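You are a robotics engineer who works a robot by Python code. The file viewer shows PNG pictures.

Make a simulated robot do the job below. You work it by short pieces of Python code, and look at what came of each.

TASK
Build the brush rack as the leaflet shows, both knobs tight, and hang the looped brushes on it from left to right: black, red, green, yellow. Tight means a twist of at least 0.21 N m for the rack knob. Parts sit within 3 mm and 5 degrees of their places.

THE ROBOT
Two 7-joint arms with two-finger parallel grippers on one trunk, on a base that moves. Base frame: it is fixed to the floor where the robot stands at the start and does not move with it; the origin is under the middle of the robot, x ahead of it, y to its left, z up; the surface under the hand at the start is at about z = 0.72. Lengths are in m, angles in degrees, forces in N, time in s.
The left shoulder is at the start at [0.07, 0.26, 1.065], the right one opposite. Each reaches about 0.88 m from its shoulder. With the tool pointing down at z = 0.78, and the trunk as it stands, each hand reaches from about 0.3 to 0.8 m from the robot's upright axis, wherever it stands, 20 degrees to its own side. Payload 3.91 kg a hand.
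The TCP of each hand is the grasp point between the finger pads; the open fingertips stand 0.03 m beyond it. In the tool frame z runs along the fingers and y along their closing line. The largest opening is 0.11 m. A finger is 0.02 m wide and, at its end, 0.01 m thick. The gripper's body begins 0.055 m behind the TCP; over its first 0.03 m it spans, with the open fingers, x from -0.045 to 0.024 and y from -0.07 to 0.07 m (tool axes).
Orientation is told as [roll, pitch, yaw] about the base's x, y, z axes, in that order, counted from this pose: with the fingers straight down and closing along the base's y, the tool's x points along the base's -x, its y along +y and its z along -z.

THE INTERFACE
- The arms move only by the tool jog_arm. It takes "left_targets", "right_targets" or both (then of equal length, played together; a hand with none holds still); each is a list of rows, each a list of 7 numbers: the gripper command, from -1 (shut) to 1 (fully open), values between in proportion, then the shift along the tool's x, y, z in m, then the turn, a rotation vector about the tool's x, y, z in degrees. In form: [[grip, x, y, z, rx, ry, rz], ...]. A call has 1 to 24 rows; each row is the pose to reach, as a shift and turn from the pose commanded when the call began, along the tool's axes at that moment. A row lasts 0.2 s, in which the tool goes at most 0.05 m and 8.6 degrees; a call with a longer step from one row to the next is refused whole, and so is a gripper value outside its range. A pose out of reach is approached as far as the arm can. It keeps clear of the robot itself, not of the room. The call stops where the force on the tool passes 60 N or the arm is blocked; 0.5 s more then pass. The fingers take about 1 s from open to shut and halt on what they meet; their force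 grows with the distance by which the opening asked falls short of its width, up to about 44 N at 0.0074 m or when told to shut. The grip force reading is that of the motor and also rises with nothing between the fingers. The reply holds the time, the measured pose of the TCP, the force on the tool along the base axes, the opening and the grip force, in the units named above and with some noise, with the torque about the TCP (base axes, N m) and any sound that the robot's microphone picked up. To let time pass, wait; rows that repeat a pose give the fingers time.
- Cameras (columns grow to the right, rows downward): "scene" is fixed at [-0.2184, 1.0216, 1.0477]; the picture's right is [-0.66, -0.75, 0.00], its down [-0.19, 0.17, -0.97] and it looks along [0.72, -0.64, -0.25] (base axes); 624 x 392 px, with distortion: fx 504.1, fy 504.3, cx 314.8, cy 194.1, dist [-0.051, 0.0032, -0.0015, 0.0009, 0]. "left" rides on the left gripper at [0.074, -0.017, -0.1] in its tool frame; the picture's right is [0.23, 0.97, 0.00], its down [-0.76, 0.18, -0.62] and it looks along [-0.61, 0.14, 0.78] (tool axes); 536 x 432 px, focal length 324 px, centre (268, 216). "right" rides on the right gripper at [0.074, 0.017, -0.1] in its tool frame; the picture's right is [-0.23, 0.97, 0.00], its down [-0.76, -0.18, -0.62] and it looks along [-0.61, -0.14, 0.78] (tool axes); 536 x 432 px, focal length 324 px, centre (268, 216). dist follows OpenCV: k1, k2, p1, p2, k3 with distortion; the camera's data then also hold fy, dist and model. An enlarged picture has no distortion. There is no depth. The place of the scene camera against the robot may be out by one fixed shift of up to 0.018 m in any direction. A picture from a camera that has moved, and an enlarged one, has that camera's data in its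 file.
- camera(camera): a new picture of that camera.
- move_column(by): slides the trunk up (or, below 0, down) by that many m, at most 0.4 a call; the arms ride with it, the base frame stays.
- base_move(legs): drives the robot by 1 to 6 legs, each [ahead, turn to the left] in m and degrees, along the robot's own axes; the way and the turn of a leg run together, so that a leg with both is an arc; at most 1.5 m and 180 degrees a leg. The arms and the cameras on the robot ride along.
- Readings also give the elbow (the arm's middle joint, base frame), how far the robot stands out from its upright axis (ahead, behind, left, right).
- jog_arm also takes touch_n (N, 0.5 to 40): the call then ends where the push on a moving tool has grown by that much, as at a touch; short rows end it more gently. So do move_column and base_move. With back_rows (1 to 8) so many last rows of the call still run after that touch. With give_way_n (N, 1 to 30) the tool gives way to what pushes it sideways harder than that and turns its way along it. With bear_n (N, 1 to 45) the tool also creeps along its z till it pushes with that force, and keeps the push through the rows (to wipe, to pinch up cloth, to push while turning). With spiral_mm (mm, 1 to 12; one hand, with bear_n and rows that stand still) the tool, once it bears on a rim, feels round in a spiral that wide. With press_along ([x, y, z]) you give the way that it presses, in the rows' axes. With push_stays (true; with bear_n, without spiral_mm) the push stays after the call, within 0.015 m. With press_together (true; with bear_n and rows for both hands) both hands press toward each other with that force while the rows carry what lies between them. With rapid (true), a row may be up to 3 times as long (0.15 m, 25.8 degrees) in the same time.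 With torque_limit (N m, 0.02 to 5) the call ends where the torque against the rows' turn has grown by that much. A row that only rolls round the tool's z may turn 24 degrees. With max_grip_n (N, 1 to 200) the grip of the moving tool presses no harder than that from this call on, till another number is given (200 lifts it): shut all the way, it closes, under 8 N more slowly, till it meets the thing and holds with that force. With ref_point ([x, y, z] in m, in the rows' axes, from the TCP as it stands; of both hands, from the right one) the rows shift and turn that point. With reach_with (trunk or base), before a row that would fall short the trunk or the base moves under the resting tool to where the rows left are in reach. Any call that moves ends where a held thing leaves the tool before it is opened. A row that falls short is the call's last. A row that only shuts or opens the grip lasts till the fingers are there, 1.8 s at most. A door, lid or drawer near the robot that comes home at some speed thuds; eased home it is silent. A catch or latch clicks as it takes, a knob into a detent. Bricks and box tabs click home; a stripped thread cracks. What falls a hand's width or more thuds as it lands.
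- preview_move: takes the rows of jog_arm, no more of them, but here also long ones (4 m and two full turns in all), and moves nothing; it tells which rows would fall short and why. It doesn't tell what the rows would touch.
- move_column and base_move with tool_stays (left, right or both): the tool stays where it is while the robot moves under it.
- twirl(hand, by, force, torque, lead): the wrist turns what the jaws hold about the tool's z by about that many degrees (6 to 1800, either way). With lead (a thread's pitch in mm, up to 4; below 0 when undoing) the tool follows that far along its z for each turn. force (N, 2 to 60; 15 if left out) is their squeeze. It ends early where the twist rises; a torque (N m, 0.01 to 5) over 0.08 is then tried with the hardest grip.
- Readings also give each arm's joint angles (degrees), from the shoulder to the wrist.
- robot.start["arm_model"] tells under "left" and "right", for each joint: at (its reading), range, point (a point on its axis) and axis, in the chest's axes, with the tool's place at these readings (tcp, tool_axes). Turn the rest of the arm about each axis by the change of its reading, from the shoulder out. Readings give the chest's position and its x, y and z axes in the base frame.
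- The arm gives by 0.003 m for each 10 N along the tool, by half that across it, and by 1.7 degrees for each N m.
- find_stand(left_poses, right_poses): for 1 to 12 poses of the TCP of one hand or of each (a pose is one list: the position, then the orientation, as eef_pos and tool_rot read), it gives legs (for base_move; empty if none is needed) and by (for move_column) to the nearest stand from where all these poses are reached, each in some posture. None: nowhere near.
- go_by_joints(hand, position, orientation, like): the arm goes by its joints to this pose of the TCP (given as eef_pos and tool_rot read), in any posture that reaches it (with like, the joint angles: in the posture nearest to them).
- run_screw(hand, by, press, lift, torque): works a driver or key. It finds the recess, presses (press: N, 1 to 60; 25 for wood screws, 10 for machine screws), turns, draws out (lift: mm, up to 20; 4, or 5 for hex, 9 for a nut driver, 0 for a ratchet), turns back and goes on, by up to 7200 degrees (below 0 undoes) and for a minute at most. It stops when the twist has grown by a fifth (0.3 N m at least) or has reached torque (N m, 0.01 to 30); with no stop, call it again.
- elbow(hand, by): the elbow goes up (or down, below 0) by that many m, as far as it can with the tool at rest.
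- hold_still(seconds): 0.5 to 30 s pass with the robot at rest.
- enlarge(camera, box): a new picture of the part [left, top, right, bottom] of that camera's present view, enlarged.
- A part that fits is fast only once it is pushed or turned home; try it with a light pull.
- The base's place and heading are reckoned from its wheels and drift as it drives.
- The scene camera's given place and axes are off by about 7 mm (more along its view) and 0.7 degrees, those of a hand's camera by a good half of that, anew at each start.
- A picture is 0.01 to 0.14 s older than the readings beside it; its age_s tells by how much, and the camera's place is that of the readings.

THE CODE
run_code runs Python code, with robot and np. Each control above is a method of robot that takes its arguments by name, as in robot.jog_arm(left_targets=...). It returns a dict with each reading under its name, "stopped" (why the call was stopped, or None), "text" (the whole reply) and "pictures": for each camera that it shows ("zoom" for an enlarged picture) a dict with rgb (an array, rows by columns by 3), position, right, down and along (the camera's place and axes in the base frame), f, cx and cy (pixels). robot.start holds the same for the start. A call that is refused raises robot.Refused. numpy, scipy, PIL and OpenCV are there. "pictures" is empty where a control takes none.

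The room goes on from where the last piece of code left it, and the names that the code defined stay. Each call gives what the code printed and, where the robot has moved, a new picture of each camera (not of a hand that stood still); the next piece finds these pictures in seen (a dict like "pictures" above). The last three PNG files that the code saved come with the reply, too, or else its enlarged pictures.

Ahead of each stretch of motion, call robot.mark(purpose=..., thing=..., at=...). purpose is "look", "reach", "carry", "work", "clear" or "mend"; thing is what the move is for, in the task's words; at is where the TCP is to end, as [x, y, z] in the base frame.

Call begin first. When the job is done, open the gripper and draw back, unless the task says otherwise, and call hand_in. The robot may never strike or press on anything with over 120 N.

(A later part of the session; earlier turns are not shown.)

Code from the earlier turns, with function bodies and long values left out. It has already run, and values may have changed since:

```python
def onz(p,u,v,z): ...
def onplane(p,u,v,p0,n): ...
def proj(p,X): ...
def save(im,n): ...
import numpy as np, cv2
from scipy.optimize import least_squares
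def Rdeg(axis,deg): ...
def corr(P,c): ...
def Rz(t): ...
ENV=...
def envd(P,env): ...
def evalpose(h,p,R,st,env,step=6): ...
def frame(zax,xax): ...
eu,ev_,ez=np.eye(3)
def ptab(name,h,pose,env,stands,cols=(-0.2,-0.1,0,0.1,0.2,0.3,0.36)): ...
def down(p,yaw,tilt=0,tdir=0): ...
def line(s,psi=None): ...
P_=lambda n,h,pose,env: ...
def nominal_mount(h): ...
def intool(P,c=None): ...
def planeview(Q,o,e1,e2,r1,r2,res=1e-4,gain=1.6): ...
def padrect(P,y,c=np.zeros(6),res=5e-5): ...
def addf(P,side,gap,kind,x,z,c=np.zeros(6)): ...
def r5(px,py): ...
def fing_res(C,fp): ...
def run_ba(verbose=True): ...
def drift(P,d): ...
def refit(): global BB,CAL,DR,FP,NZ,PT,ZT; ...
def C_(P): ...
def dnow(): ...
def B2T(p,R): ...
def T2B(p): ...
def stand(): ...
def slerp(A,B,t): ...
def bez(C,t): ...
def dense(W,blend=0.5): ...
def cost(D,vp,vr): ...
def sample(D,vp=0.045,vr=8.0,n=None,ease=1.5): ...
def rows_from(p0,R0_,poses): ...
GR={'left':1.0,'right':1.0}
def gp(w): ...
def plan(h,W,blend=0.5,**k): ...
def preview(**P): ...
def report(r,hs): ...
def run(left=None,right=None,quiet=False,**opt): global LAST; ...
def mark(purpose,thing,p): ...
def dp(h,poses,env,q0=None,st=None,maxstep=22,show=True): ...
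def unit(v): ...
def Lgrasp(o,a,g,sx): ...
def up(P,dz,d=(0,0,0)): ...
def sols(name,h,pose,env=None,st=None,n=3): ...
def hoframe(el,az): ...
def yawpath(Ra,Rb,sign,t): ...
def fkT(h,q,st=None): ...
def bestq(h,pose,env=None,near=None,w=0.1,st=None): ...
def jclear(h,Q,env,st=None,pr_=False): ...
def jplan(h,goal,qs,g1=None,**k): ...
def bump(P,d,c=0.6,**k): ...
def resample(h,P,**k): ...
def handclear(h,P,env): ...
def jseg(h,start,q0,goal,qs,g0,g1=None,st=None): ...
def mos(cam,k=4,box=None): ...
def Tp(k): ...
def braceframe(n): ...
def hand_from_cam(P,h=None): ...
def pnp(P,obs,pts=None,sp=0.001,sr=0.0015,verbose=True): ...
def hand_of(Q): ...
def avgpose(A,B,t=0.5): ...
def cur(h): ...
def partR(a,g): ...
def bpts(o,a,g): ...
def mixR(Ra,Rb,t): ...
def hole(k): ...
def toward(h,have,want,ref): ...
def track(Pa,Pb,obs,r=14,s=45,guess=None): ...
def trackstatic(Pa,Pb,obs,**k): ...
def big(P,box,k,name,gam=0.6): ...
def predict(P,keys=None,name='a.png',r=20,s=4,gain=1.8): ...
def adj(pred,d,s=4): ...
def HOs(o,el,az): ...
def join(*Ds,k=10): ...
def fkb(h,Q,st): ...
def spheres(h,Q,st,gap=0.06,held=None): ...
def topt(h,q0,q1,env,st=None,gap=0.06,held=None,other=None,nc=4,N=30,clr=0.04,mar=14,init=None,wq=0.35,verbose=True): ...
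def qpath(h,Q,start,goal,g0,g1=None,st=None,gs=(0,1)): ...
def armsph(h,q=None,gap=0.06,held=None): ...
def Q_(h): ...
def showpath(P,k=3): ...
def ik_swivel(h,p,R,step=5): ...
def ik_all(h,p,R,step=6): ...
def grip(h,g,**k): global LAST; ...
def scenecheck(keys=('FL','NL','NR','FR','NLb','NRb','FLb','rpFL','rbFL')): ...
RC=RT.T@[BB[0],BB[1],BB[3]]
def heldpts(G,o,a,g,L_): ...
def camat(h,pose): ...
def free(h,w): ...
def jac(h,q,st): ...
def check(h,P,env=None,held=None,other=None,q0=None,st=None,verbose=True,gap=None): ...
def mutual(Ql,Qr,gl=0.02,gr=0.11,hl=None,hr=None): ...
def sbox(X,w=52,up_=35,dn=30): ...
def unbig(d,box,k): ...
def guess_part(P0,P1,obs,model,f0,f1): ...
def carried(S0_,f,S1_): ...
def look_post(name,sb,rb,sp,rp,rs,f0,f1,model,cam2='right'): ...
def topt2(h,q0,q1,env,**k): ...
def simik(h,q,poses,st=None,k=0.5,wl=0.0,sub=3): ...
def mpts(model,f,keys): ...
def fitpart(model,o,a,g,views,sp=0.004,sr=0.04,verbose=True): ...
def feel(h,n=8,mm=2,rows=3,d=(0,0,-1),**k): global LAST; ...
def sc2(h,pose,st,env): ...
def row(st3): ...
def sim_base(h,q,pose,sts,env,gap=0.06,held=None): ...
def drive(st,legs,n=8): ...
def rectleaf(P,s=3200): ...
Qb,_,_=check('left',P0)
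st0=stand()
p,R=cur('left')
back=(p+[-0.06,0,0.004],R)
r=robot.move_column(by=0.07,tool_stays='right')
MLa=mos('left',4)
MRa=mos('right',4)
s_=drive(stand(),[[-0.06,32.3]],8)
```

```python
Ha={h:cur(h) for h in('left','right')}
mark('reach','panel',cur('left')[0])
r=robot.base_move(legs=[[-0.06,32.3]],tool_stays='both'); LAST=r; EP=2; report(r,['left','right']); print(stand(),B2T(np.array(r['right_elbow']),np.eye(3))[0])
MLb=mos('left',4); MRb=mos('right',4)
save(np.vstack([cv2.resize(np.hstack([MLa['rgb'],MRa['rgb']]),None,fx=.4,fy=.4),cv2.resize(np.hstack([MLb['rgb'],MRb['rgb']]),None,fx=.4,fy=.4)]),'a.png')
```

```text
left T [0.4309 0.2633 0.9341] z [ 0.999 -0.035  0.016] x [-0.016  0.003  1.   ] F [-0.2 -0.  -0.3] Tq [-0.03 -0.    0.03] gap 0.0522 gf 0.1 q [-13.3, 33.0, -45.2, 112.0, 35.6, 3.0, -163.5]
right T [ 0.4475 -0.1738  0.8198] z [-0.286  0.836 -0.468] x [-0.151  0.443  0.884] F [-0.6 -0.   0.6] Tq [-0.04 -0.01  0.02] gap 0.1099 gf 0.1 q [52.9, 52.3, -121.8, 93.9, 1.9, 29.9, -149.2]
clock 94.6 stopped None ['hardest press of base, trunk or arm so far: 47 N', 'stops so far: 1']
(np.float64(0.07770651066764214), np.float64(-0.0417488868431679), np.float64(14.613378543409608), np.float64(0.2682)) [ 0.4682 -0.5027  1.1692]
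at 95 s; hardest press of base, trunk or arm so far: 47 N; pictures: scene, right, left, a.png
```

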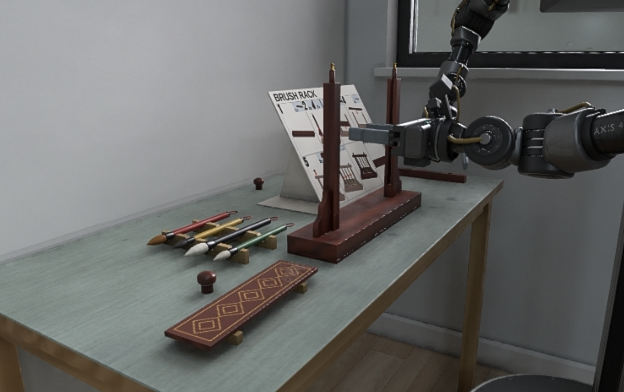

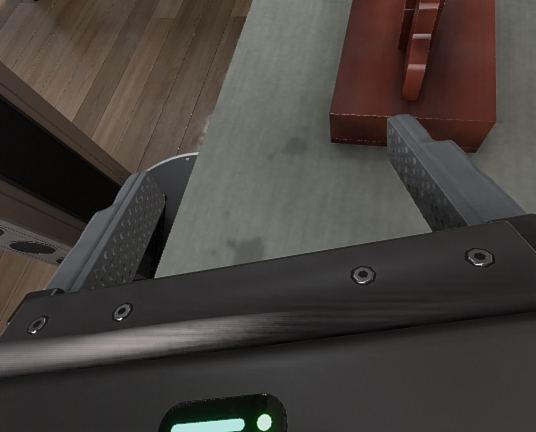

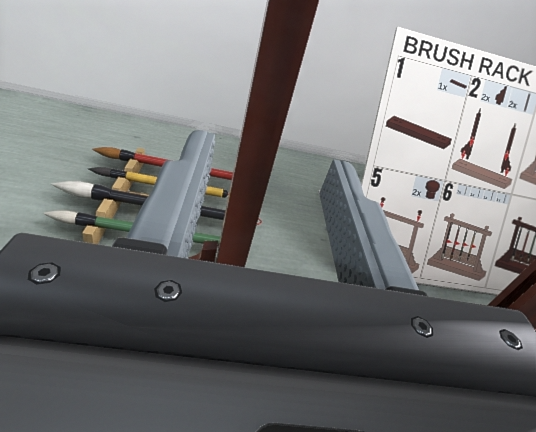

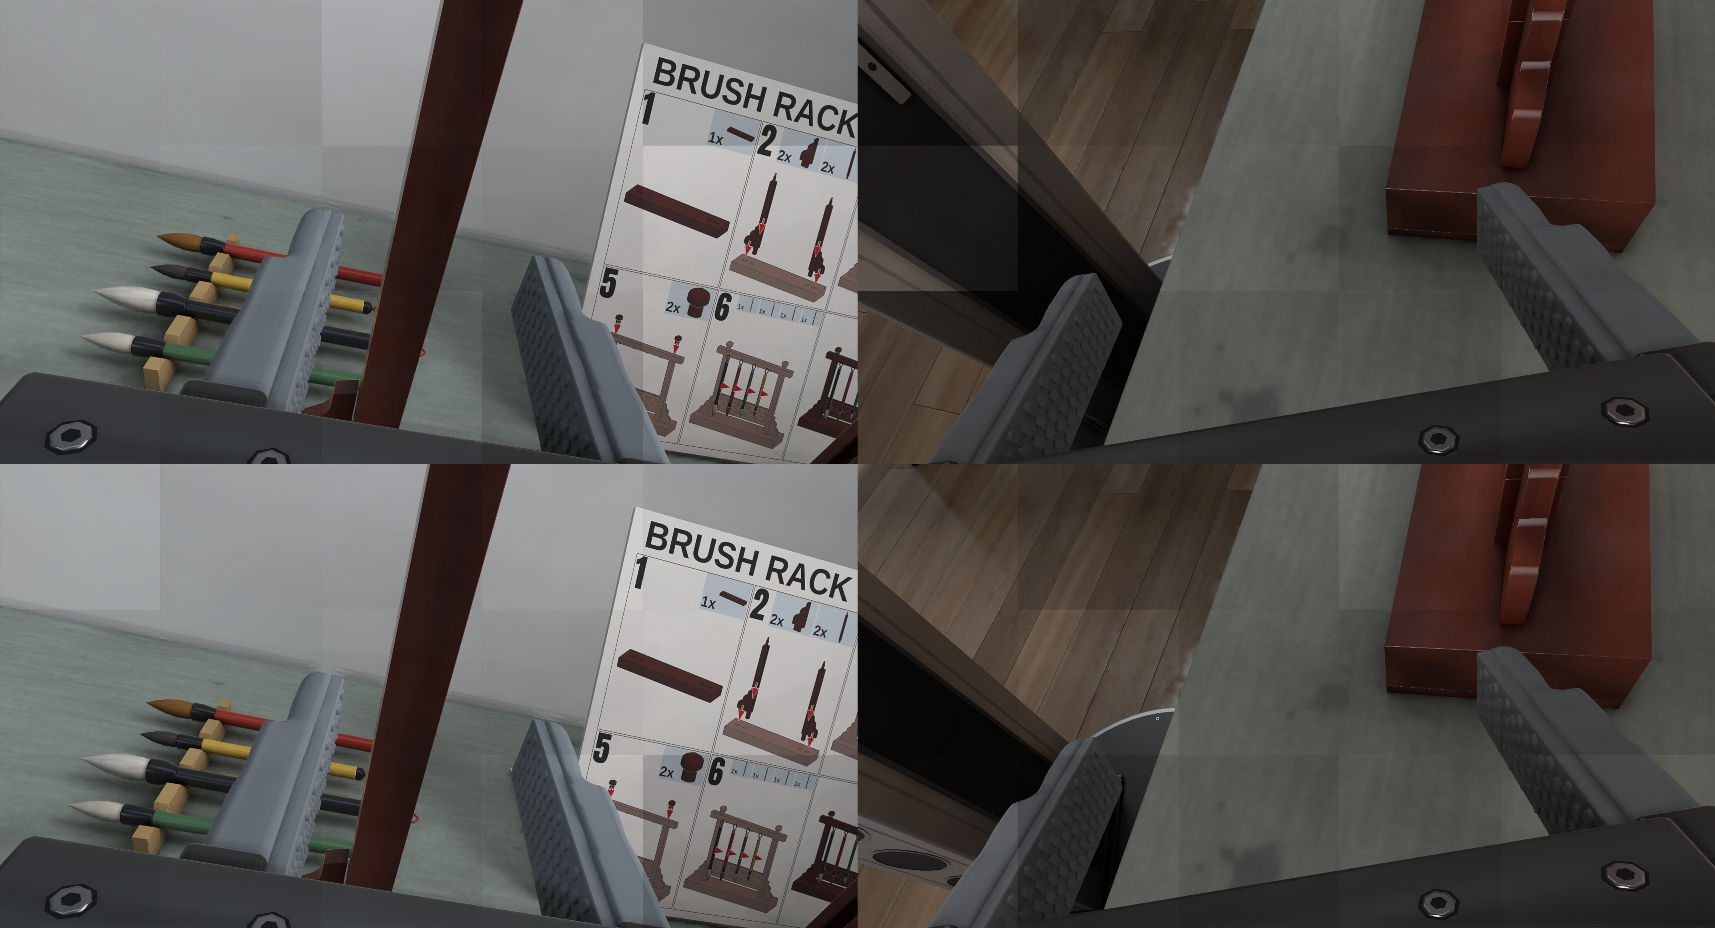

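```python
def fitdrift(items,verbose=True):
    """items: (P, X[n,3] in T, w[n,2]); all P of the present epoch"""
    global DR
    while len(DR)<=EP: DR=np.vstack([DR,DR[-1]])
    d0=DR[EP].copy()
    def f(x,rep=False):
        DR[EP]=x[:3]; r=[(x[:3]-d0)/[0.02,0.02,0.04]]
        for i,(P,X,w) in enumerate(items):
            c=x[3+6*i:9+6*i]; e=proj(corr(C_(P),c),np.array(X))-np.array(w); r+=[c[:3]/0.0006,c[3:]/0.0012,e.ravel()/1.0]
            if rep: print(P['cam'],'n',len(X),'rms',np.sqrt((e**2).mean()).round(2),'max',np.abs(e).max().round(1),'noise',(c*1000).round(1))
        return np.concatenate(r)
    s=least_squares(f,np.r_[d0,np.zeros(6*len(items))],x_scale=0.001,loss='soft_l1',f_scale=2); f(s.x,verbose)
    print('drift',DR[EP]*1000,'sd',(np.sqrt(np.diag(np.linalg.inv(s.jac.T@s.jac)))[:3]*1000).round(2),'stand',np.round(stand(),4))
LN=np.array([0.8776,0,-0.4793])
Qa=C_(MLa)
pts={'a':(1650,130),'b':(1900,350),'c':(1740,745),'d':(1525,705),'e':(1815,765),'f':(2080,300),'g':(1945,445),'h':(2060,740),'i':(1570,480),'j':(1980,920),'k':(1615,112)}
X={k:onplane(Qa,*v,Tp('lfL'),LN) for k,v in pts.items()}
for k,v in {'r':(555,648),'s':(505,722),'t':(452,800),'u':(393,905),'v':(395,594),'w':(240,730),'x':(920,768),'y':(205,848)}.items(): pts[k]=v; X[k]=onz(Qa,*v,0.741)
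t=track(MLa,MLb,pts,r=16,s=45); itL=(MLb,[X[k] for k in t],[t[k] for k in t])
Qa=C_(MRa); pr={k:tuple(proj(Qa,Tp(k))) for k in('NR','FR','NRb','FRb')}; Xr={k:Tp(k) for k in pr}
pr['b']=(1640,412); Xr['b']=onz(Qa,1640,412,0.7536)
t2=track(MRa,MRb,pr,r=16,s=45); itR=(MRb,[Xr[k] for k in t2],[t2[k] for k in t2]); print(list(t),list(t2))
fitdrift([itL,itR]); print(cur('left')[0],Ha['left'][0],cur('right')[0],Ha['right'][0])
```

```text
['a', 'b', 'c', 'd', 'e', 'f', 'g', 'h', 'i', 'j', 'k', 'r', 's', 't', 'u', 'v', 'w', 'x', 'y'] ['NR', 'FR', 'NRb', 'FRb', 'b']
left n 19 rms 0.67 max 3.5 noise [-0.1 -0.5  0.1  0.3  0.8 -0.8]
right n 5 rms 1.77 max 5.2 noise [-0.2  0.3  0.7 -0.6 -0.3 -0.7]
drift [ 0.9131 -1.6449 16.0997] sd [0.57 0.77 1.24] stand [ 0.0793 -0.0419 15.5195  0.2682]
[0.4276 0.2686 0.9341] [0.424  0.272  0.9334] [ 0.4511 -0.1681  0.8198] [ 0.4505 -0.1648  0.8193]
at 95 s; hardest press of base, trunk or arm so far: 47 N; pictures: none, as the robot has not moved
```

```python
PC=np.array([0.481,0.540,0.757]); YP=-90+2.78
Gp=down(PC+[0,0,0.105],YP); E2={k:v for k,v in ENV.items() if k!='panel'}
ENV['knob1']=([0.575,0.535,0.737],[0.016,0.016,0.018],None); E2['knob1']=ENV['knob1']
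sols('pre','left',Gp,ENV,None,4); sols('pick','left',down(PC,YP),E2,None,4)
Gt=(np.array([0.4875,RC[1],1.075]),frame(eu,ev_)); sols('top','left',Gt,E2,None,4)
q0=Q_('left')
for near in([28,17,16,50,-39,-80,-87],[65,34,-114,46,-48,8,7]):
    q1=bestq('left',Gp,ENV,np.array(near),0.3); print(q1.round())
    Ql=topt2('left',q0,q1,ENV,gap=0.09)
    Pl=sample(qpath('left',Ql,cur('left'),Gp,GR['left'],gp(0.094))); Q,d,m=check('left',Pl)
    Pd=sample(dense([(*Gp,gp(0.094)),(*down(PC,YP),gp(0.094))])); Q2,_,_=check('left',Pd,E2,q0=Q[-1])
```

```text
pre              hand 0.162 [78, 44, -117, 68, -54, 4, 15] 30 | [81, 0, 124, 68, 55, 4, 95] 23 | [26, 10, 21, 75, -3, -103, -123] 12 | [35, 11, 41, 60, -76, -106, -67] 8 | 
pick             hand 0.059 [27, 16, 18, 51, -31, -80, -95] 35 | [64, 33, -116, 45, -45, 10, 8] 30 | [65, 6, 120, 41, 54, 2, 113] 26 | [46, 2, 50, 35, 61, -53, 161] 11 | 
top              hand 0.104 [11, 17, -75, 130, 67, -25, -107] 14 | 
[  27.    9.   28.   74.  -26. -103. -107.]
topt cost 6.2  min clr(mid) 0.040  margin 8  len 0.30 rot 123
check left rows 17 end q [  30.    9.   35.   70.  -48. -104.  -91.] margin 10 (j7)
   arm [241, 249, 254, 256, 255, 252, 248, 232, 218, 206, 198, 194, 194, 187, 182, 175, 174]
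   hand [126, 128, 124, 117, 107, 97, 89, 84, 87, 90, 98, 113, 134, 154, 167, 163, 162]
   fing [41, 43, 44, 49, 58, 70, 70, 75, 86, 92, 87, 84, 83, 83, 82, 79, 78]
check left rows 4 end q [ 28.  17.  16.  49. -37. -78. -88.] margin 14 (j6)
   arm [180, 195, 203, 198]
   hand [149, 111, 73, 59]
   fing [64, 30, 14, 6]
[  78.   44. -117.   68.  -54.    4.   15.]
topt cost 8.0  min clr(mid) 0.040  margin 8  len 0.30 rot 127
check left rows 18 end q [ 55.  43. -61.  59. -79. -23.  -6.] margin 4 (j5)
   arm [241, 248, 253, 256, 258, 260, 262, 266, 258, 251, 245, 241, 239, 240, 245, 252, 249, 252]
   hand [126, 128, 125, 118, 112, 109, 108, 109, 116, 127, 135, 140, 144, 150, 157, 165, 163, 162]
   fing [41, 43, 43, 47, 58, 65, 67, 74, 77, 70, 65, 63, 63, 66, 71, 79, 78, 78]
check left rows 4 end q [ 52.  33. -69.  34. -62. -15. -21.] margin 8 (j5)
   arm [246, 233, 218, 211]
   hand [149, 111, 73, 59]
   fing [64, 30, 14, 6]
at 95 s; hardest press of base, trunk or arm so far: 47 N; pictures: none, as the robot has not moved
```

```python
q1=bestq('left',Gp,ENV,np.array([28,17,16,50,-39,-80,-87]),0.3); Ql=topt2('left',q0,q1,ENV,gap=0.09)
Pl=sample(qpath('left',Ql,cur('left'),Gp,GR['left'],gp(0.094),gs=(0.1,0.8))); Q,d,m=check('left',Pl,verbose=False)
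Q2,_,_=check('left',Pd,E2,q0=Q[-1],verbose=False)
HPN=np.array([[x,y,0.0205,0.008] for x in np.linspace(-0.122,0.122,9) for y in(-0.028,0.028)])
Gl=down(PC+[0,0,0.05],YP); Q3=simik('left',Q2[-1],[(*Gl,0)])
qt=bestq('left',Gt,E2,Q3[-1]); print(Q3[-1].round(),qt.round())
Qc=topt2('left',Q3[-1],qt,E2,gap=0.069,held=HPN,clr=0.05)
Pc=sample(qpath('left',Qc,Gl,Gt,-1)); Q4,_,_=check('left',Pc,E2,held=HPN,q0=Q3[-1],gap=0.069,other=armsph('right',gap=0.11)); showpath(Pc)
Pdn=sample(dense([(*Gt,-1),(np.array([0.4875,RC[1],0.8186]),Gt[1],-1)])); Q5,_,_=check('left',Pdn,E2,q0=Q4[-1],gap=0.069,other=armsph('right',gap=0.11))
preview(left=Pl)
```

```text
topt cost 6.2  min clr(mid) 0.040  margin 8  len 0.30 rot 123
[ 28.  14.  25.  59. -46. -91. -86.] [ -12.    2.  -39.  130.   26.  -24. -108.]
topt cost 19.6  min clr(mid) 0.047  margin 14  len 0.75 rot 168
check left rows 24 end q [ 117.  -23.  141.  142.  -20. -112. -172.] margin 0 (j2)
   arm [201, 215, 221, 228, 238, 109, 87, 86, 89, 92, 98, 99, 102, 108, 118, 132, 153, 184, 210, 230, 245, 251, 263, 259]
   hand [112, 127, 129, 128, 135, 155, 128, 135, 128, 107, 122, 122, 118, 104, 77, 60, 74, 105, 134, 157, 180, 203, 207, 199]
   fing [40, 52, 51, 55, 63, 80, 82, 88, 90, 63, 67, 66, 64, 35, 24, 39, 76, 118, 149, 173, 198, 223, 217, 210]
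   held [53, 55, 51, 48, 50, 71, 52, 33, 17, 29, 44, 33, 12, -3, -5, 48, 92, 129, 156, 180, 213, 243, 234, 226]
   other [524, 502, 475, 440, 391, 343, 353, 356, 367, 346, 352, 359, 373, 401, 443, 475, 487, 494, 500, 504, 508, 510, 509, 508]
[0.478 0.539 0.808] z [ 0.04  0.01 -1.  ] x [-0.05  1.    0.  ] -1.0
[0.407 0.484 0.82 ] z [ 0.38  0.13 -0.92] x [-0.16  0.98  0.08] -1.0
[0.38  0.361 0.855] z [ 0.6  0.  -0.8] x [-0.16  0.98 -0.12] -1.0
[0.382 0.247 0.899] z [ 0.72 -0.28 -0.63] x [-0.08  0.87 -0.48] -1.0
[0.405 0.151 0.963] z [ 0.78 -0.51 -0.37] x [ 0.05  0.64 -0.77] -1.0
[0.478 0.115 1.055] z [ 0.91 -0.4  -0.08] x [ 0.22  0.63 -0.74] -1.0
[0.529 0.121 1.114] z [ 0.99 -0.16  0.  ] x [ 0.14  0.85 -0.51] -1.0
[0.522 0.129 1.104] z [ 1.   -0.01 -0.04] x [ 0.    0.99 -0.15] -1.0
[0.488 0.136 1.075] z [ 1. -0.  0.] x [-0.  1. -0.] -1.0
check left rows 8 end q [  25.  -23.  144.   30.  -84.  -62. -172.] margin 0 (j2)
   arm [250, 227, 250, 192, -2, 36, 46, 43]
   hand [191, 176, 202, 128, 67, -20, -23, -29]
   fing [202, 200, 220, 134, 185, -21, -15, -14]
   other [507, 506, 506, 493, 436, 261, 278, 246]
preview: every row is in reach
at 95 s; hardest press of base, trunk or arm so far: 47 N; pictures: scene
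```

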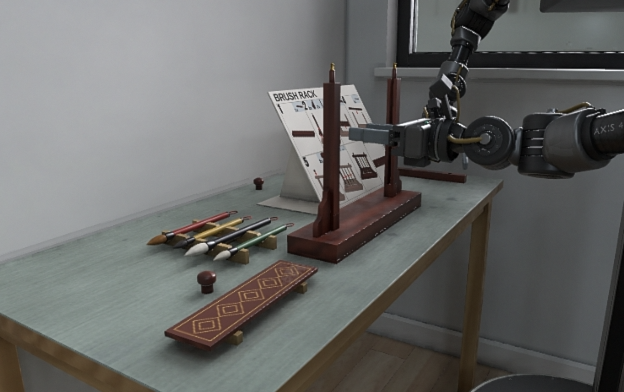

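```python
RH=frame(eu,ev_)
def pitch(a,yaw=0): return Rz(np.radians(yaw))@Rdeg(ev_,a)@RH   # a=90: fingers down
print(pitch(90)[:,2].round(2))
Gk=down(PC,YP)
paths={}
paths['over']=[(*Gk,-1),(*up(Gk,0.10),-1),(np.array([0.51,0.47,1.10]),pitch(25),-1),(np.array([0.505,RC[1],1.125]),RH,-1),(np.array([0.4875,RC[1],1.09]),RH,-1)]
paths['front']=[(*Gk,-1),(*up(Gk,0.07),-1),(np.array([0.43,0.36,0.90]),pitch(25),-1),(np.array([0.44,RC[1],0.99]),RH,-1),(np.array([0.455,RC[1],1.09]),RH,-1),(np.array([0.4875,RC[1],1.09]),RH,-1)]
qB=np.array([52,33,-69,34,-62,-15,-21.])
for nm,W in paths.items():
    Pc=sample(dense(W))
    for qq in (Q2[-1],qB):
        print('---',nm); Q4,_,_=check('left',Pc,E2,held=HPN,q0=qq,gap=0.069); print(Q4[::3].round().astype(int).tolist())
    idx=lambda P,n:[P[i] for i in np.linspace(0,len(P)-1,n+1).round().astype(int)[1:]]
    preview(left=idx(Pl,7)+[(*Gk,0)]+idx(Pc,14)+[(np.array([0.4875,RC[1],0.95]),RH,-1),(np.array([0.4875,RC[1],0.8186]),RH,-1)])
```

```text
[ 0.  0. -1.]
--- over
check left rows 19 end q [ 117.  -23.  140.  144.  -19. -114. -172.] margin 0 (j2)
   arm [204, 196, 180, 155, 130, 101, 79, 74, 109, 128, 128, 141, 158, 170, 186, 222, 257, 270, 268]
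   hand [73, 111, 157, 199, 191, 183, 178, 172, 164, 148, 118, 123, 139, 150, 166, 199, 206, 219, 209]
   fing [20, 39, 74, 116, 154, 177, 196, 199, 181, 157, 134, 144, 165, 179, 197, 228, 220, 246, 220]
   held [25, 52, 80, 83, 91, 100, 91, 79, 63, 38, 27, 69, 114, 148, 182, 224, 235, 268, 236]
[[28, 17, 18, 52, -40, -82, -87], [31, 1, 49, 82, -57, -105, -94], [46, -16, 78, 105, -54, -107, -125], [84, -20, 133, 122, -64, -108, -164], [101, -23, 141, 126, -48, -98, -172], [114, -23, 143, 132, -38, -90, -172], [117, -23, 140, 144, -19, -114, -172]]
--- over
check left rows 19 end q [  -6.    6.  -48.  132.   38.  -27. -110.] margin 5 (j4)
   arm [218, 233, 244, 252, 262, 273, 283, 290, 292, 286, 269, 244, 216, 196, 193, 204, 226, 236, 244]
   hand [73, 111, 157, 199, 191, 183, 178, 172, 164, 148, 124, 99, 72, 58, 56, 66, 94, 103, 106]
   fing [20, 39, 74, 116, 154, 177, 196, 199, 181, 157, 123, 84, 45, 14, 17, 48, 88, 114, 113]
   held [25, 52, 80, 83, 91, 100, 91, 79, 63, 38, 5, 12, 22, 27, 31, 33, 34, 20, 8]
[[52, 35, -68, 39, -64, -17, -18], [51, 52, -60, 79, -71, -22, 2], [45, 65, -54, 106, -52, -26, 6], [34, 71, -51, 123, -23, -36, -3], [18, 53, -46, 136, 17, -52, -46], [2, 14, -42, 138, 37, -46, -102], [-6, 6, -48, 132, 38, -27, -110]]
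preview: every row is in reach
--- front
check left rows 18 end q [ -22.  -18.  -18.  132.   -5.  -27. -111.] margin 0 (j2)
   arm [204, 197, 189, 182, 174, 156, 107, 84, 83, 94, 259, 262, 266, 272, 285, 283, 258, 244]
   hand [74, 114, 145, 156, 144, 128, 118, 100, 90, 86, 96, 102, 112, 130, 144, 139, 120, 106]
   fing [21, 41, 64, 82, 89, 95, 97, 84, 76, 72, 19, 22, 49, 83, 111, 115, 113, 113]
   held [25, 54, 56, 35, 19, 24, 18, -3, -3, -7, 26, 28, 28, 27, 24, 17, 8, 8]
[[28, 17, 18, 52, -40, -82, -87], [22, -3, 49, 87, -60, -93, -91], [44, -23, 108, 103, -80, -90, -128], [51, -23, 130, 94, -84, -71, -143], [-27, -16, 7, 123, -28, -16, -98], [-30, -17, -14, 132, -11, -19, -109]]
--- front
check left rows 18 end q [   2.   12.  -61.  132.   53.  -27. -110.] margin 10 (j4)
   arm [218, 235, 227, 223, 226, 234, 244, 255, 263, 266, 263, 262, 264, 269, 282, 283, 258, 244]
   hand [74, 114, 145, 156, 144, 128, 115, 107, 99, 93, 96, 102, 112, 130, 144, 139, 120, 106]
   fing [21, 41, 64, 82, 89, 95, 99, 88, 69, 44, 19, 22, 49, 83, 111, 115, 113, 113]
   held [25, 54, 56, 35, 19, 24, 15, 10, 17, 22, 26, 28, 28, 27, 24, 17, 8, 8]
[[52, 35, -68, 40, -64, -17, -18], [40, 54, -60, 88, -55, -27, 0], [22, 61, -60, 110, -13, -37, -15], [4, 51, -61, 119, 35, -31, -56], [-3, 31, -64, 123, 51, -18, -86], [-3, 16, -65, 132, 54, -19, -108]]
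preview: every row is in reach
at 95 s; hardest press of base, trunk or arm so far: 47 N; pictures: scene
```

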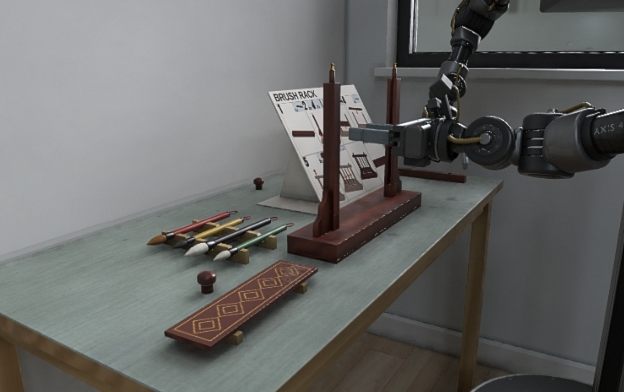

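```python
q,m,cl,ch,el=evalpose('left',*Gp,stand(),ENV,6)
for a,b,c in zip(q,m,el):
    if b>3 and a[2]<0 and a[1]>0: print(a.round(),round(b),c.round(2))
def jl(h,q0,q1,env,gap,held=None,n=16):
    Q=np.linspace(q0,q1,n); S,r,p,R=spheres(h,Q,stand(),gap,held); d=envd(S,env)-r; print('clr',(d.min(1)*1000).round().astype(int).tolist()); return Q,p,R
q1=bestq('left',Gp,ENV,np.array([65,44,-90,68,-65,-8,5]),0.8); print(q1.round())
Q,p,R=jl('left',q0,q1,ENV,0.052); print(p[::3].round(3))
for near in ([65,44,-90,68,-65,-8,5],[78,44,-117,68,-54,4,15]):
  q1=bestq('left',Gp,ENV,np.array(near),0.8)
  for wq in (0.35,1.0):
    Ql=topt2('left',q0,q1,ENV,gap=0.09,wq=wq)
    Pl=sample(qpath('left',Ql,cur('left'),Gp,GR['left'],gp(0.094),gs=(0.1,0.8))); Q,d,m=check('left',Pl,verbose=False); print(Q[::3].round().astype(int).tolist(),Q[-1].round(),m.round(),d[:,:3].min().round(3))
```

```text
[  88.   38. -142.   72.  -38.   13.   28.] 5 [0.31 0.52 1.3 ]
[  86.   40. -135.   71.  -43.   11.   24.] 12 [0.31 0.53 1.29]
[  83.   42. -128.   70.  -48.    8.   21.] 19 [0.3  0.53 1.28]
[  80.   43. -121.   69.  -52.    6.   17.] 26 [0.29 0.53 1.27]
[  77.   44. -113.   68.  -57.    3.   14.] 27 [0.28 0.54 1.26]
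[  73.   45. -105.   66.  -61.   -0.   10.] 23 [0.28 0.54 1.24]
[ 70.  45. -97.  65. -65.  -4.   7.] 19 [0.27 0.54 1.23]
[ 66.  45. -89.  64. -68.  -8.   4.] 16 [0.27 0.54 1.22]
[ 63.  45. -81.  62. -71. -11.   1.] 13 [0.26 0.53 1.21]
[ 60.  45. -74.  61. -74. -16.  -1.] 10 [0.26 0.53 1.19]
[ 57.  44. -66.  60. -77. -20.  -4.] 7 [0.25 0.53 1.18]
[ 54.  43. -58.  58. -80. -24.  -7.] 4 [0.25 0.52 1.17]
[ 58.  44. -69.  60. -76. -18.  -3.] 8 [0.26 0.53 1.19]
[ 65.  45. -86.  63. -69.  -9.   3.] 15 [0.26 0.54 1.21]
[  72.   45. -102.   66.  -62.   -2.    9.] 22 [0.27 0.54 1.24]
[  78.   44. -116.   68.  -55.    4.   15.] 29 [0.29 0.54 1.26]
[  83.   42. -129.   70.  -47.    9.   21.] 18 [0.3  0.53 1.28]
[  87.   39. -140.   72.  -39.   12.   27.] 7 [0.31 0.52 1.3 ]
[ 53.  43. -57.  58. -80. -25.  -7.] 4 [0.25 0.52 1.17]
[ 57.  44. -66.  60. -77. -20.  -4.] 7 [0.25 0.53 1.18]
[ 60.  45. -75.  61. -74. -15.  -1.] 10 [0.26 0.53 1.2 ]
[ 64.  45. -84.  63. -70. -10.   2.] 14 [0.26 0.53 1.21]
[ 69.  45. -95.  65. -66.  -5.   6.] 18 [0.27 0.54 1.23]
[  74.   45. -106.   67.  -60.    0.   11.] 24 [0.28 0.54 1.24]
[  79.   43. -119.   69.  -53.    5.   16.] 28 [0.29 0.54 1.26]
[  85.   41. -133.   71.  -44.   10.   23.] 14 [0.3  0.53 1.29]
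[ 68.  45. -93.  64. -66.  -6.   6.]
clr [39, 10, 11, 26, 31, 14, 3, 13, -6, -16, -17, -3, 14, 29, 56, 86]
[[0.428 0.268 0.934]
 [0.478 0.196 0.889]
 [0.498 0.189 0.832]
 [0.505 0.259 0.789]
 [0.504 0.39  0.793]
 [0.481 0.54  0.862]]
topt cost 7.9  min clr(mid) 0.040  margin 8  len 0.29 rot 128
[[-13, 35, -45, 113, 36, 0, -161], [-11, 47, -42, 117, 28, -20, -134], [0, 56, -41, 115, 4, -35, -96], [14, 56, -39, 106, -30, -39, -58], [28, 50, -37, 90, -59, -38, -32], [43, 43, -41, 68, -80, -35, -15]] [ 55.  43. -62.  59. -79. -22.  -5.] 4.0 0.041
topt cost 21.4  min clr(mid) 0.039  margin 8  len 0.33 rot 137
[[-13, 35, -46, 111, 35, 2, -159], [-7, 48, -44, 105, 20, -5, -126], [5, 53, -42, 97, -2, -11, -96], [18, 53, -41, 88, -27, -16, -70], [30, 49, -40, 78, -51, -22, -49], [41, 45, -42, 66, -71, -28, -28], [56, 44, -63, 59, -78, -21, -5]] [ 56.  44. -63.  59. -78. -21.  -5.] 2.0 0.041
topt cost 8.0  min clr(mid) 0.040  margin 8  len 0.30 rot 127
[[-13, 34, -45, 113, 36, 1, -160], [-12, 45, -42, 114, 29, -16, -134], [-3, 52, -40, 111, 10, -31, -100], [10, 54, -37, 104, -22, -38, -63], [24, 49, -34, 90, -56, -38, -35], [41, 43, -37, 68, -80, -37, -17]] [ 55.  43. -61.  59. -79. -23.  -6.] 4.0 0.041
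topt cost 23.1  min clr(mid) 0.039  margin 8  len 0.33 rot 139
[[-13, 35, -46, 111, 35, 2, -159], [-7, 48, -44, 105, 19, -4, -126], [5, 54, -43, 97, -3, -8, -95], [18, 54, -41, 88, -27, -13, -70], [30, 50, -41, 78, -50, -19, -48], [41, 45, -43, 66, -70, -26, -27], [56, 44, -65, 60, -78, -20, -4]] [ 56.  44. -65.  60. -78. -20.  -4.] 2.0 0.041
at 95 s; hardest press of base, trunk or arm so far: 47 N; pictures: none, as the robot has not moved
```

```python
q1=bestq('left',Gp,ENV,np.array([65,44,-90,68,-65,-8,5]),0.8); Ql=topt2('left',q0,q1,ENV,gap=0.09)
Pl=sample(qpath('left',Ql,cur('left'),Gp,GR['left'],gp(0.094),gs=(0.15,0.8))); check('left',Pl); preview(left=Pl)
mark('reach','panel',PC); r=run(left=Pl)
ML23=mos('left',4); save(cv2.resize(ML23['rgb'],None,fx=.8,fy=.8,interpolation=cv2.INTER_AREA),'a.png')
```

```text
topt cost 7.9  min clr(mid) 0.040  margin 8  len 0.29 rot 128
check left rows 18 end q [ 55.  43. -62.  59. -79. -22.  -5.] margin 4 (j5)
   arm [242, 253, 261, 267, 273, 279, 272, 261, 251, 242, 238, 236, 236, 238, 242, 249, 247, 251]
   hand [125, 127, 124, 117, 111, 108, 107, 107, 111, 121, 129, 141, 154, 159, 164, 167, 164, 162]
   fing [41, 42, 43, 49, 59, 73, 79, 82, 89, 88, 80, 75, 73, 74, 78, 81, 78, 78]
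preview: every row is in reach
left T [0.4803 0.539  0.8617] z [ 0.003 -0.003 -1.   ] x [-0.052  0.999 -0.003] F [-0.2 -0.5  0.3] Tq [0.01 0.01 0.  ] gap 0.0943 gf 0.0 q [49.2, 40.8, -45.9, 56.6, -83.9, -32.1, -10.3]
clock 98.7 stopped None ["left joints allow a turn about the tool's z of: [180.0, -180.0]", 'hardest press of base, trunk or arm so far: 47 N', 'stops so far: 1']
at 99 s; hardest press of base, trunk or arm so far: 47 N; pictures: scene, left, a.png
```

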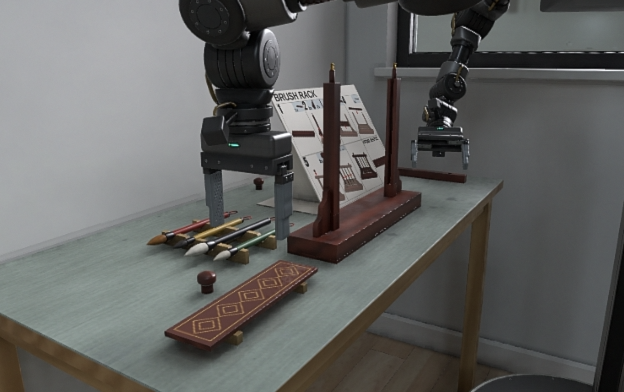

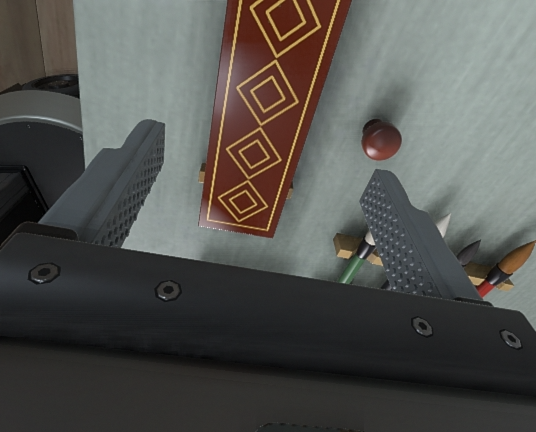

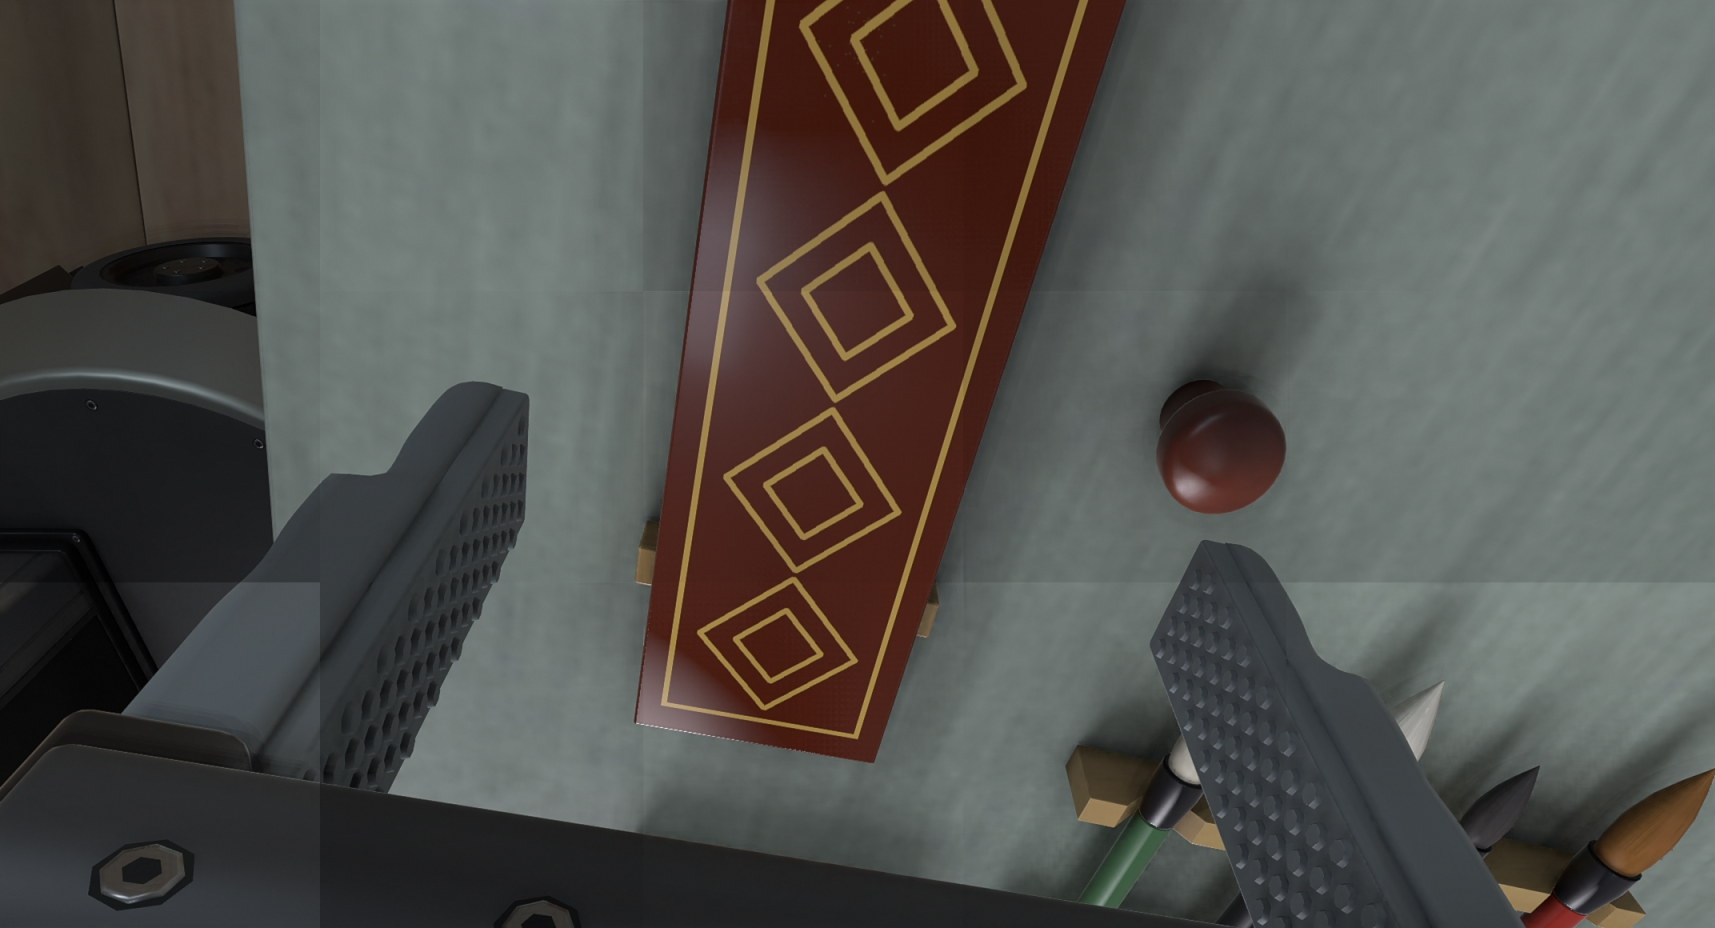

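```python
Q=C_(ML23); s8=lambda w:((w[0]+.5)/.8-.5,(w[1]+.5)/.8-.5)
ob={'NR':(636,722),'FR':(874,762),'t3':(883,192),'l3':(756,281),'b3':(836,402),'r3':(956,326),'b2':(886,185),'l2':(799,25),'r2':(1027,86),'t4':(834,408),'l4':(723,477),'b4':(797,572),'r4':(902,512),'t5':(794,577),'l5':(697,633),'b5':(765,710),'r5':(858,661),'eN':(730,2),'eF':(1127,2)}
XP={k:onz(Q,*s8(v),0.7401) for k,v in ob.items()}
for k,v in XP.items(): print(k,v[:2].round(4))
print('width',np.linalg.norm(XP['FR']-XP['NR']))
def rect(P,o,e1,e2,w,h,s=5000,Q=None):
    Q=Q or C_(P); x,y=np.meshgrid((np.arange(int(w*s))-int(w*s)/2)/s,(int(h*s)/2-np.arange(int(h*s)))/s)
    X=np.array(o)+x[...,None]*np.array(e1)+y[...,None]*np.array(e2); w_=proj(Q,X).astype(np.float32)
    return cv2.remap(P['rgb'],w_[...,0],w_[...,1],cv2.INTER_CUBIC)
ea=np.array([-np.sin(np.radians(2.78)),np.cos(np.radians(2.78)),0]); eb=np.cross(ea,ez)
MS23=mos('scene',5,[150,240,330,365])
A=rect(ML23,[0.481,0.540,0.7401],-ea,eb,0.30,0.09); B=rect(MS23,[0.481,0.540,0.7401],-ea,eb,0.30,0.09)
for I in(A,B):
    for x in(-0.128,0,0.128): cv2.line(I,(int(750+x*5000),0),(int(750+x*5000),450),(0,255,0),1)
    for y in(-0.035,0,0.035): cv2.line(I,(0,int(225+y*5000)),(1500,int(225+y*5000)),(0,255,0),1)
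save(np.vstack([A,B]),'a.png')
```

```text
NR [0.4512 0.4114]
FR [0.5203 0.4153]
t3 [0.4776 0.5634]
l3 [0.4571 0.5396]
b3 [0.4802 0.5186]
r3 [0.5005 0.5423]
b2 [0.4778 0.5648]
l2 [0.4546 0.5861]
r2 [0.4981 0.5886]
t4 [0.4802 0.5171]
l4 [0.4595 0.4932]
b4 [0.4828 0.4724]
r4 [0.5031 0.4961]
t5 [0.4824 0.4708]
l5 [0.462  0.4467]
b5 [0.4852 0.4258]
r5 [0.5055 0.4496]
eN [0.4419 0.586 ]
eF [0.5105 0.6059]
width 0.06925226217493533
at 99 s; hardest press of base, trunk or arm so far: 47 N; pictures: a.png
```

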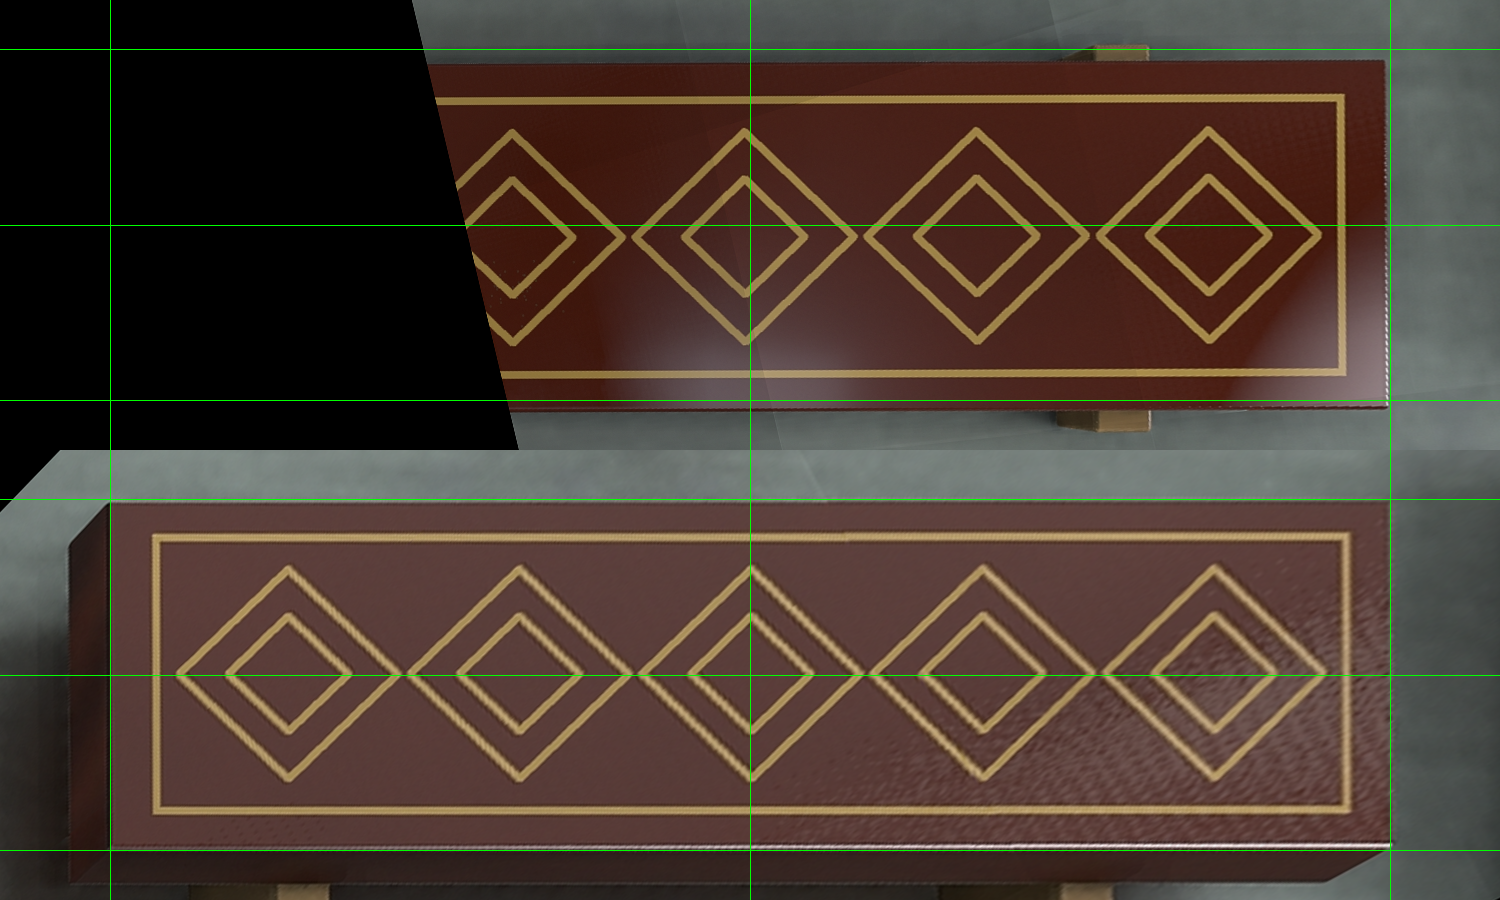

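```python
pc=np.mean([XP[k] for k in('t3','l3','b3','r3')],0); dv=np.mean([XP['l2'],XP['r2']],0)-np.mean([XP['l5'],XP['r5']],0); yw=np.degrees(np.arctan2(-dv[0],dv[1])); print(pc,yw)
Gk=down([pc[0],pc[1],0.7565],-90+yw)
Pd=plan('left',[(*Gk,gp(0.086))],vp=0.035); check('left',Pd,E2); preview(left=Pd)
mark('reach','panel',Gk[0]); r=run(left=Pd+[Pd[-1]])
ML24=mos('left',3); save(ML24['rgb'],'a.png')
```

```text
[0.4788 0.541  0.7401] 3.018965082059025
check left rows 5 end q [ 48.  33. -56.  33. -63. -24. -28.] margin 2 (j5)
   arm [251, 243, 233, 224, 218]
   hand [153, 125, 96, 69, 60]
   fing [68, 44, 23, 16, 6]
preview: every row is in reach
left T [0.4796 0.5449 0.7567] z [-0.004 -0.    -1.   ] x [-0.05   0.999  0.   ] F [0.5 0.5 0.3] Tq [-0.    0.02 -0.03] gap 0.0858 gf 0.0 q [49.4, 32.5, -59.8, 32.0, -63.3, -21.2, -27.3]
clock 100.2 stopped None ["left joints allow a turn about the tool's z of: [200.0, -360.0]", 'hardest press of base, trunk or arm so far: 47 N', 'stops so far: 1']
at 100 s; hardest press of base, trunk or arm so far: 47 N; pictures: scene, left, a.png
```

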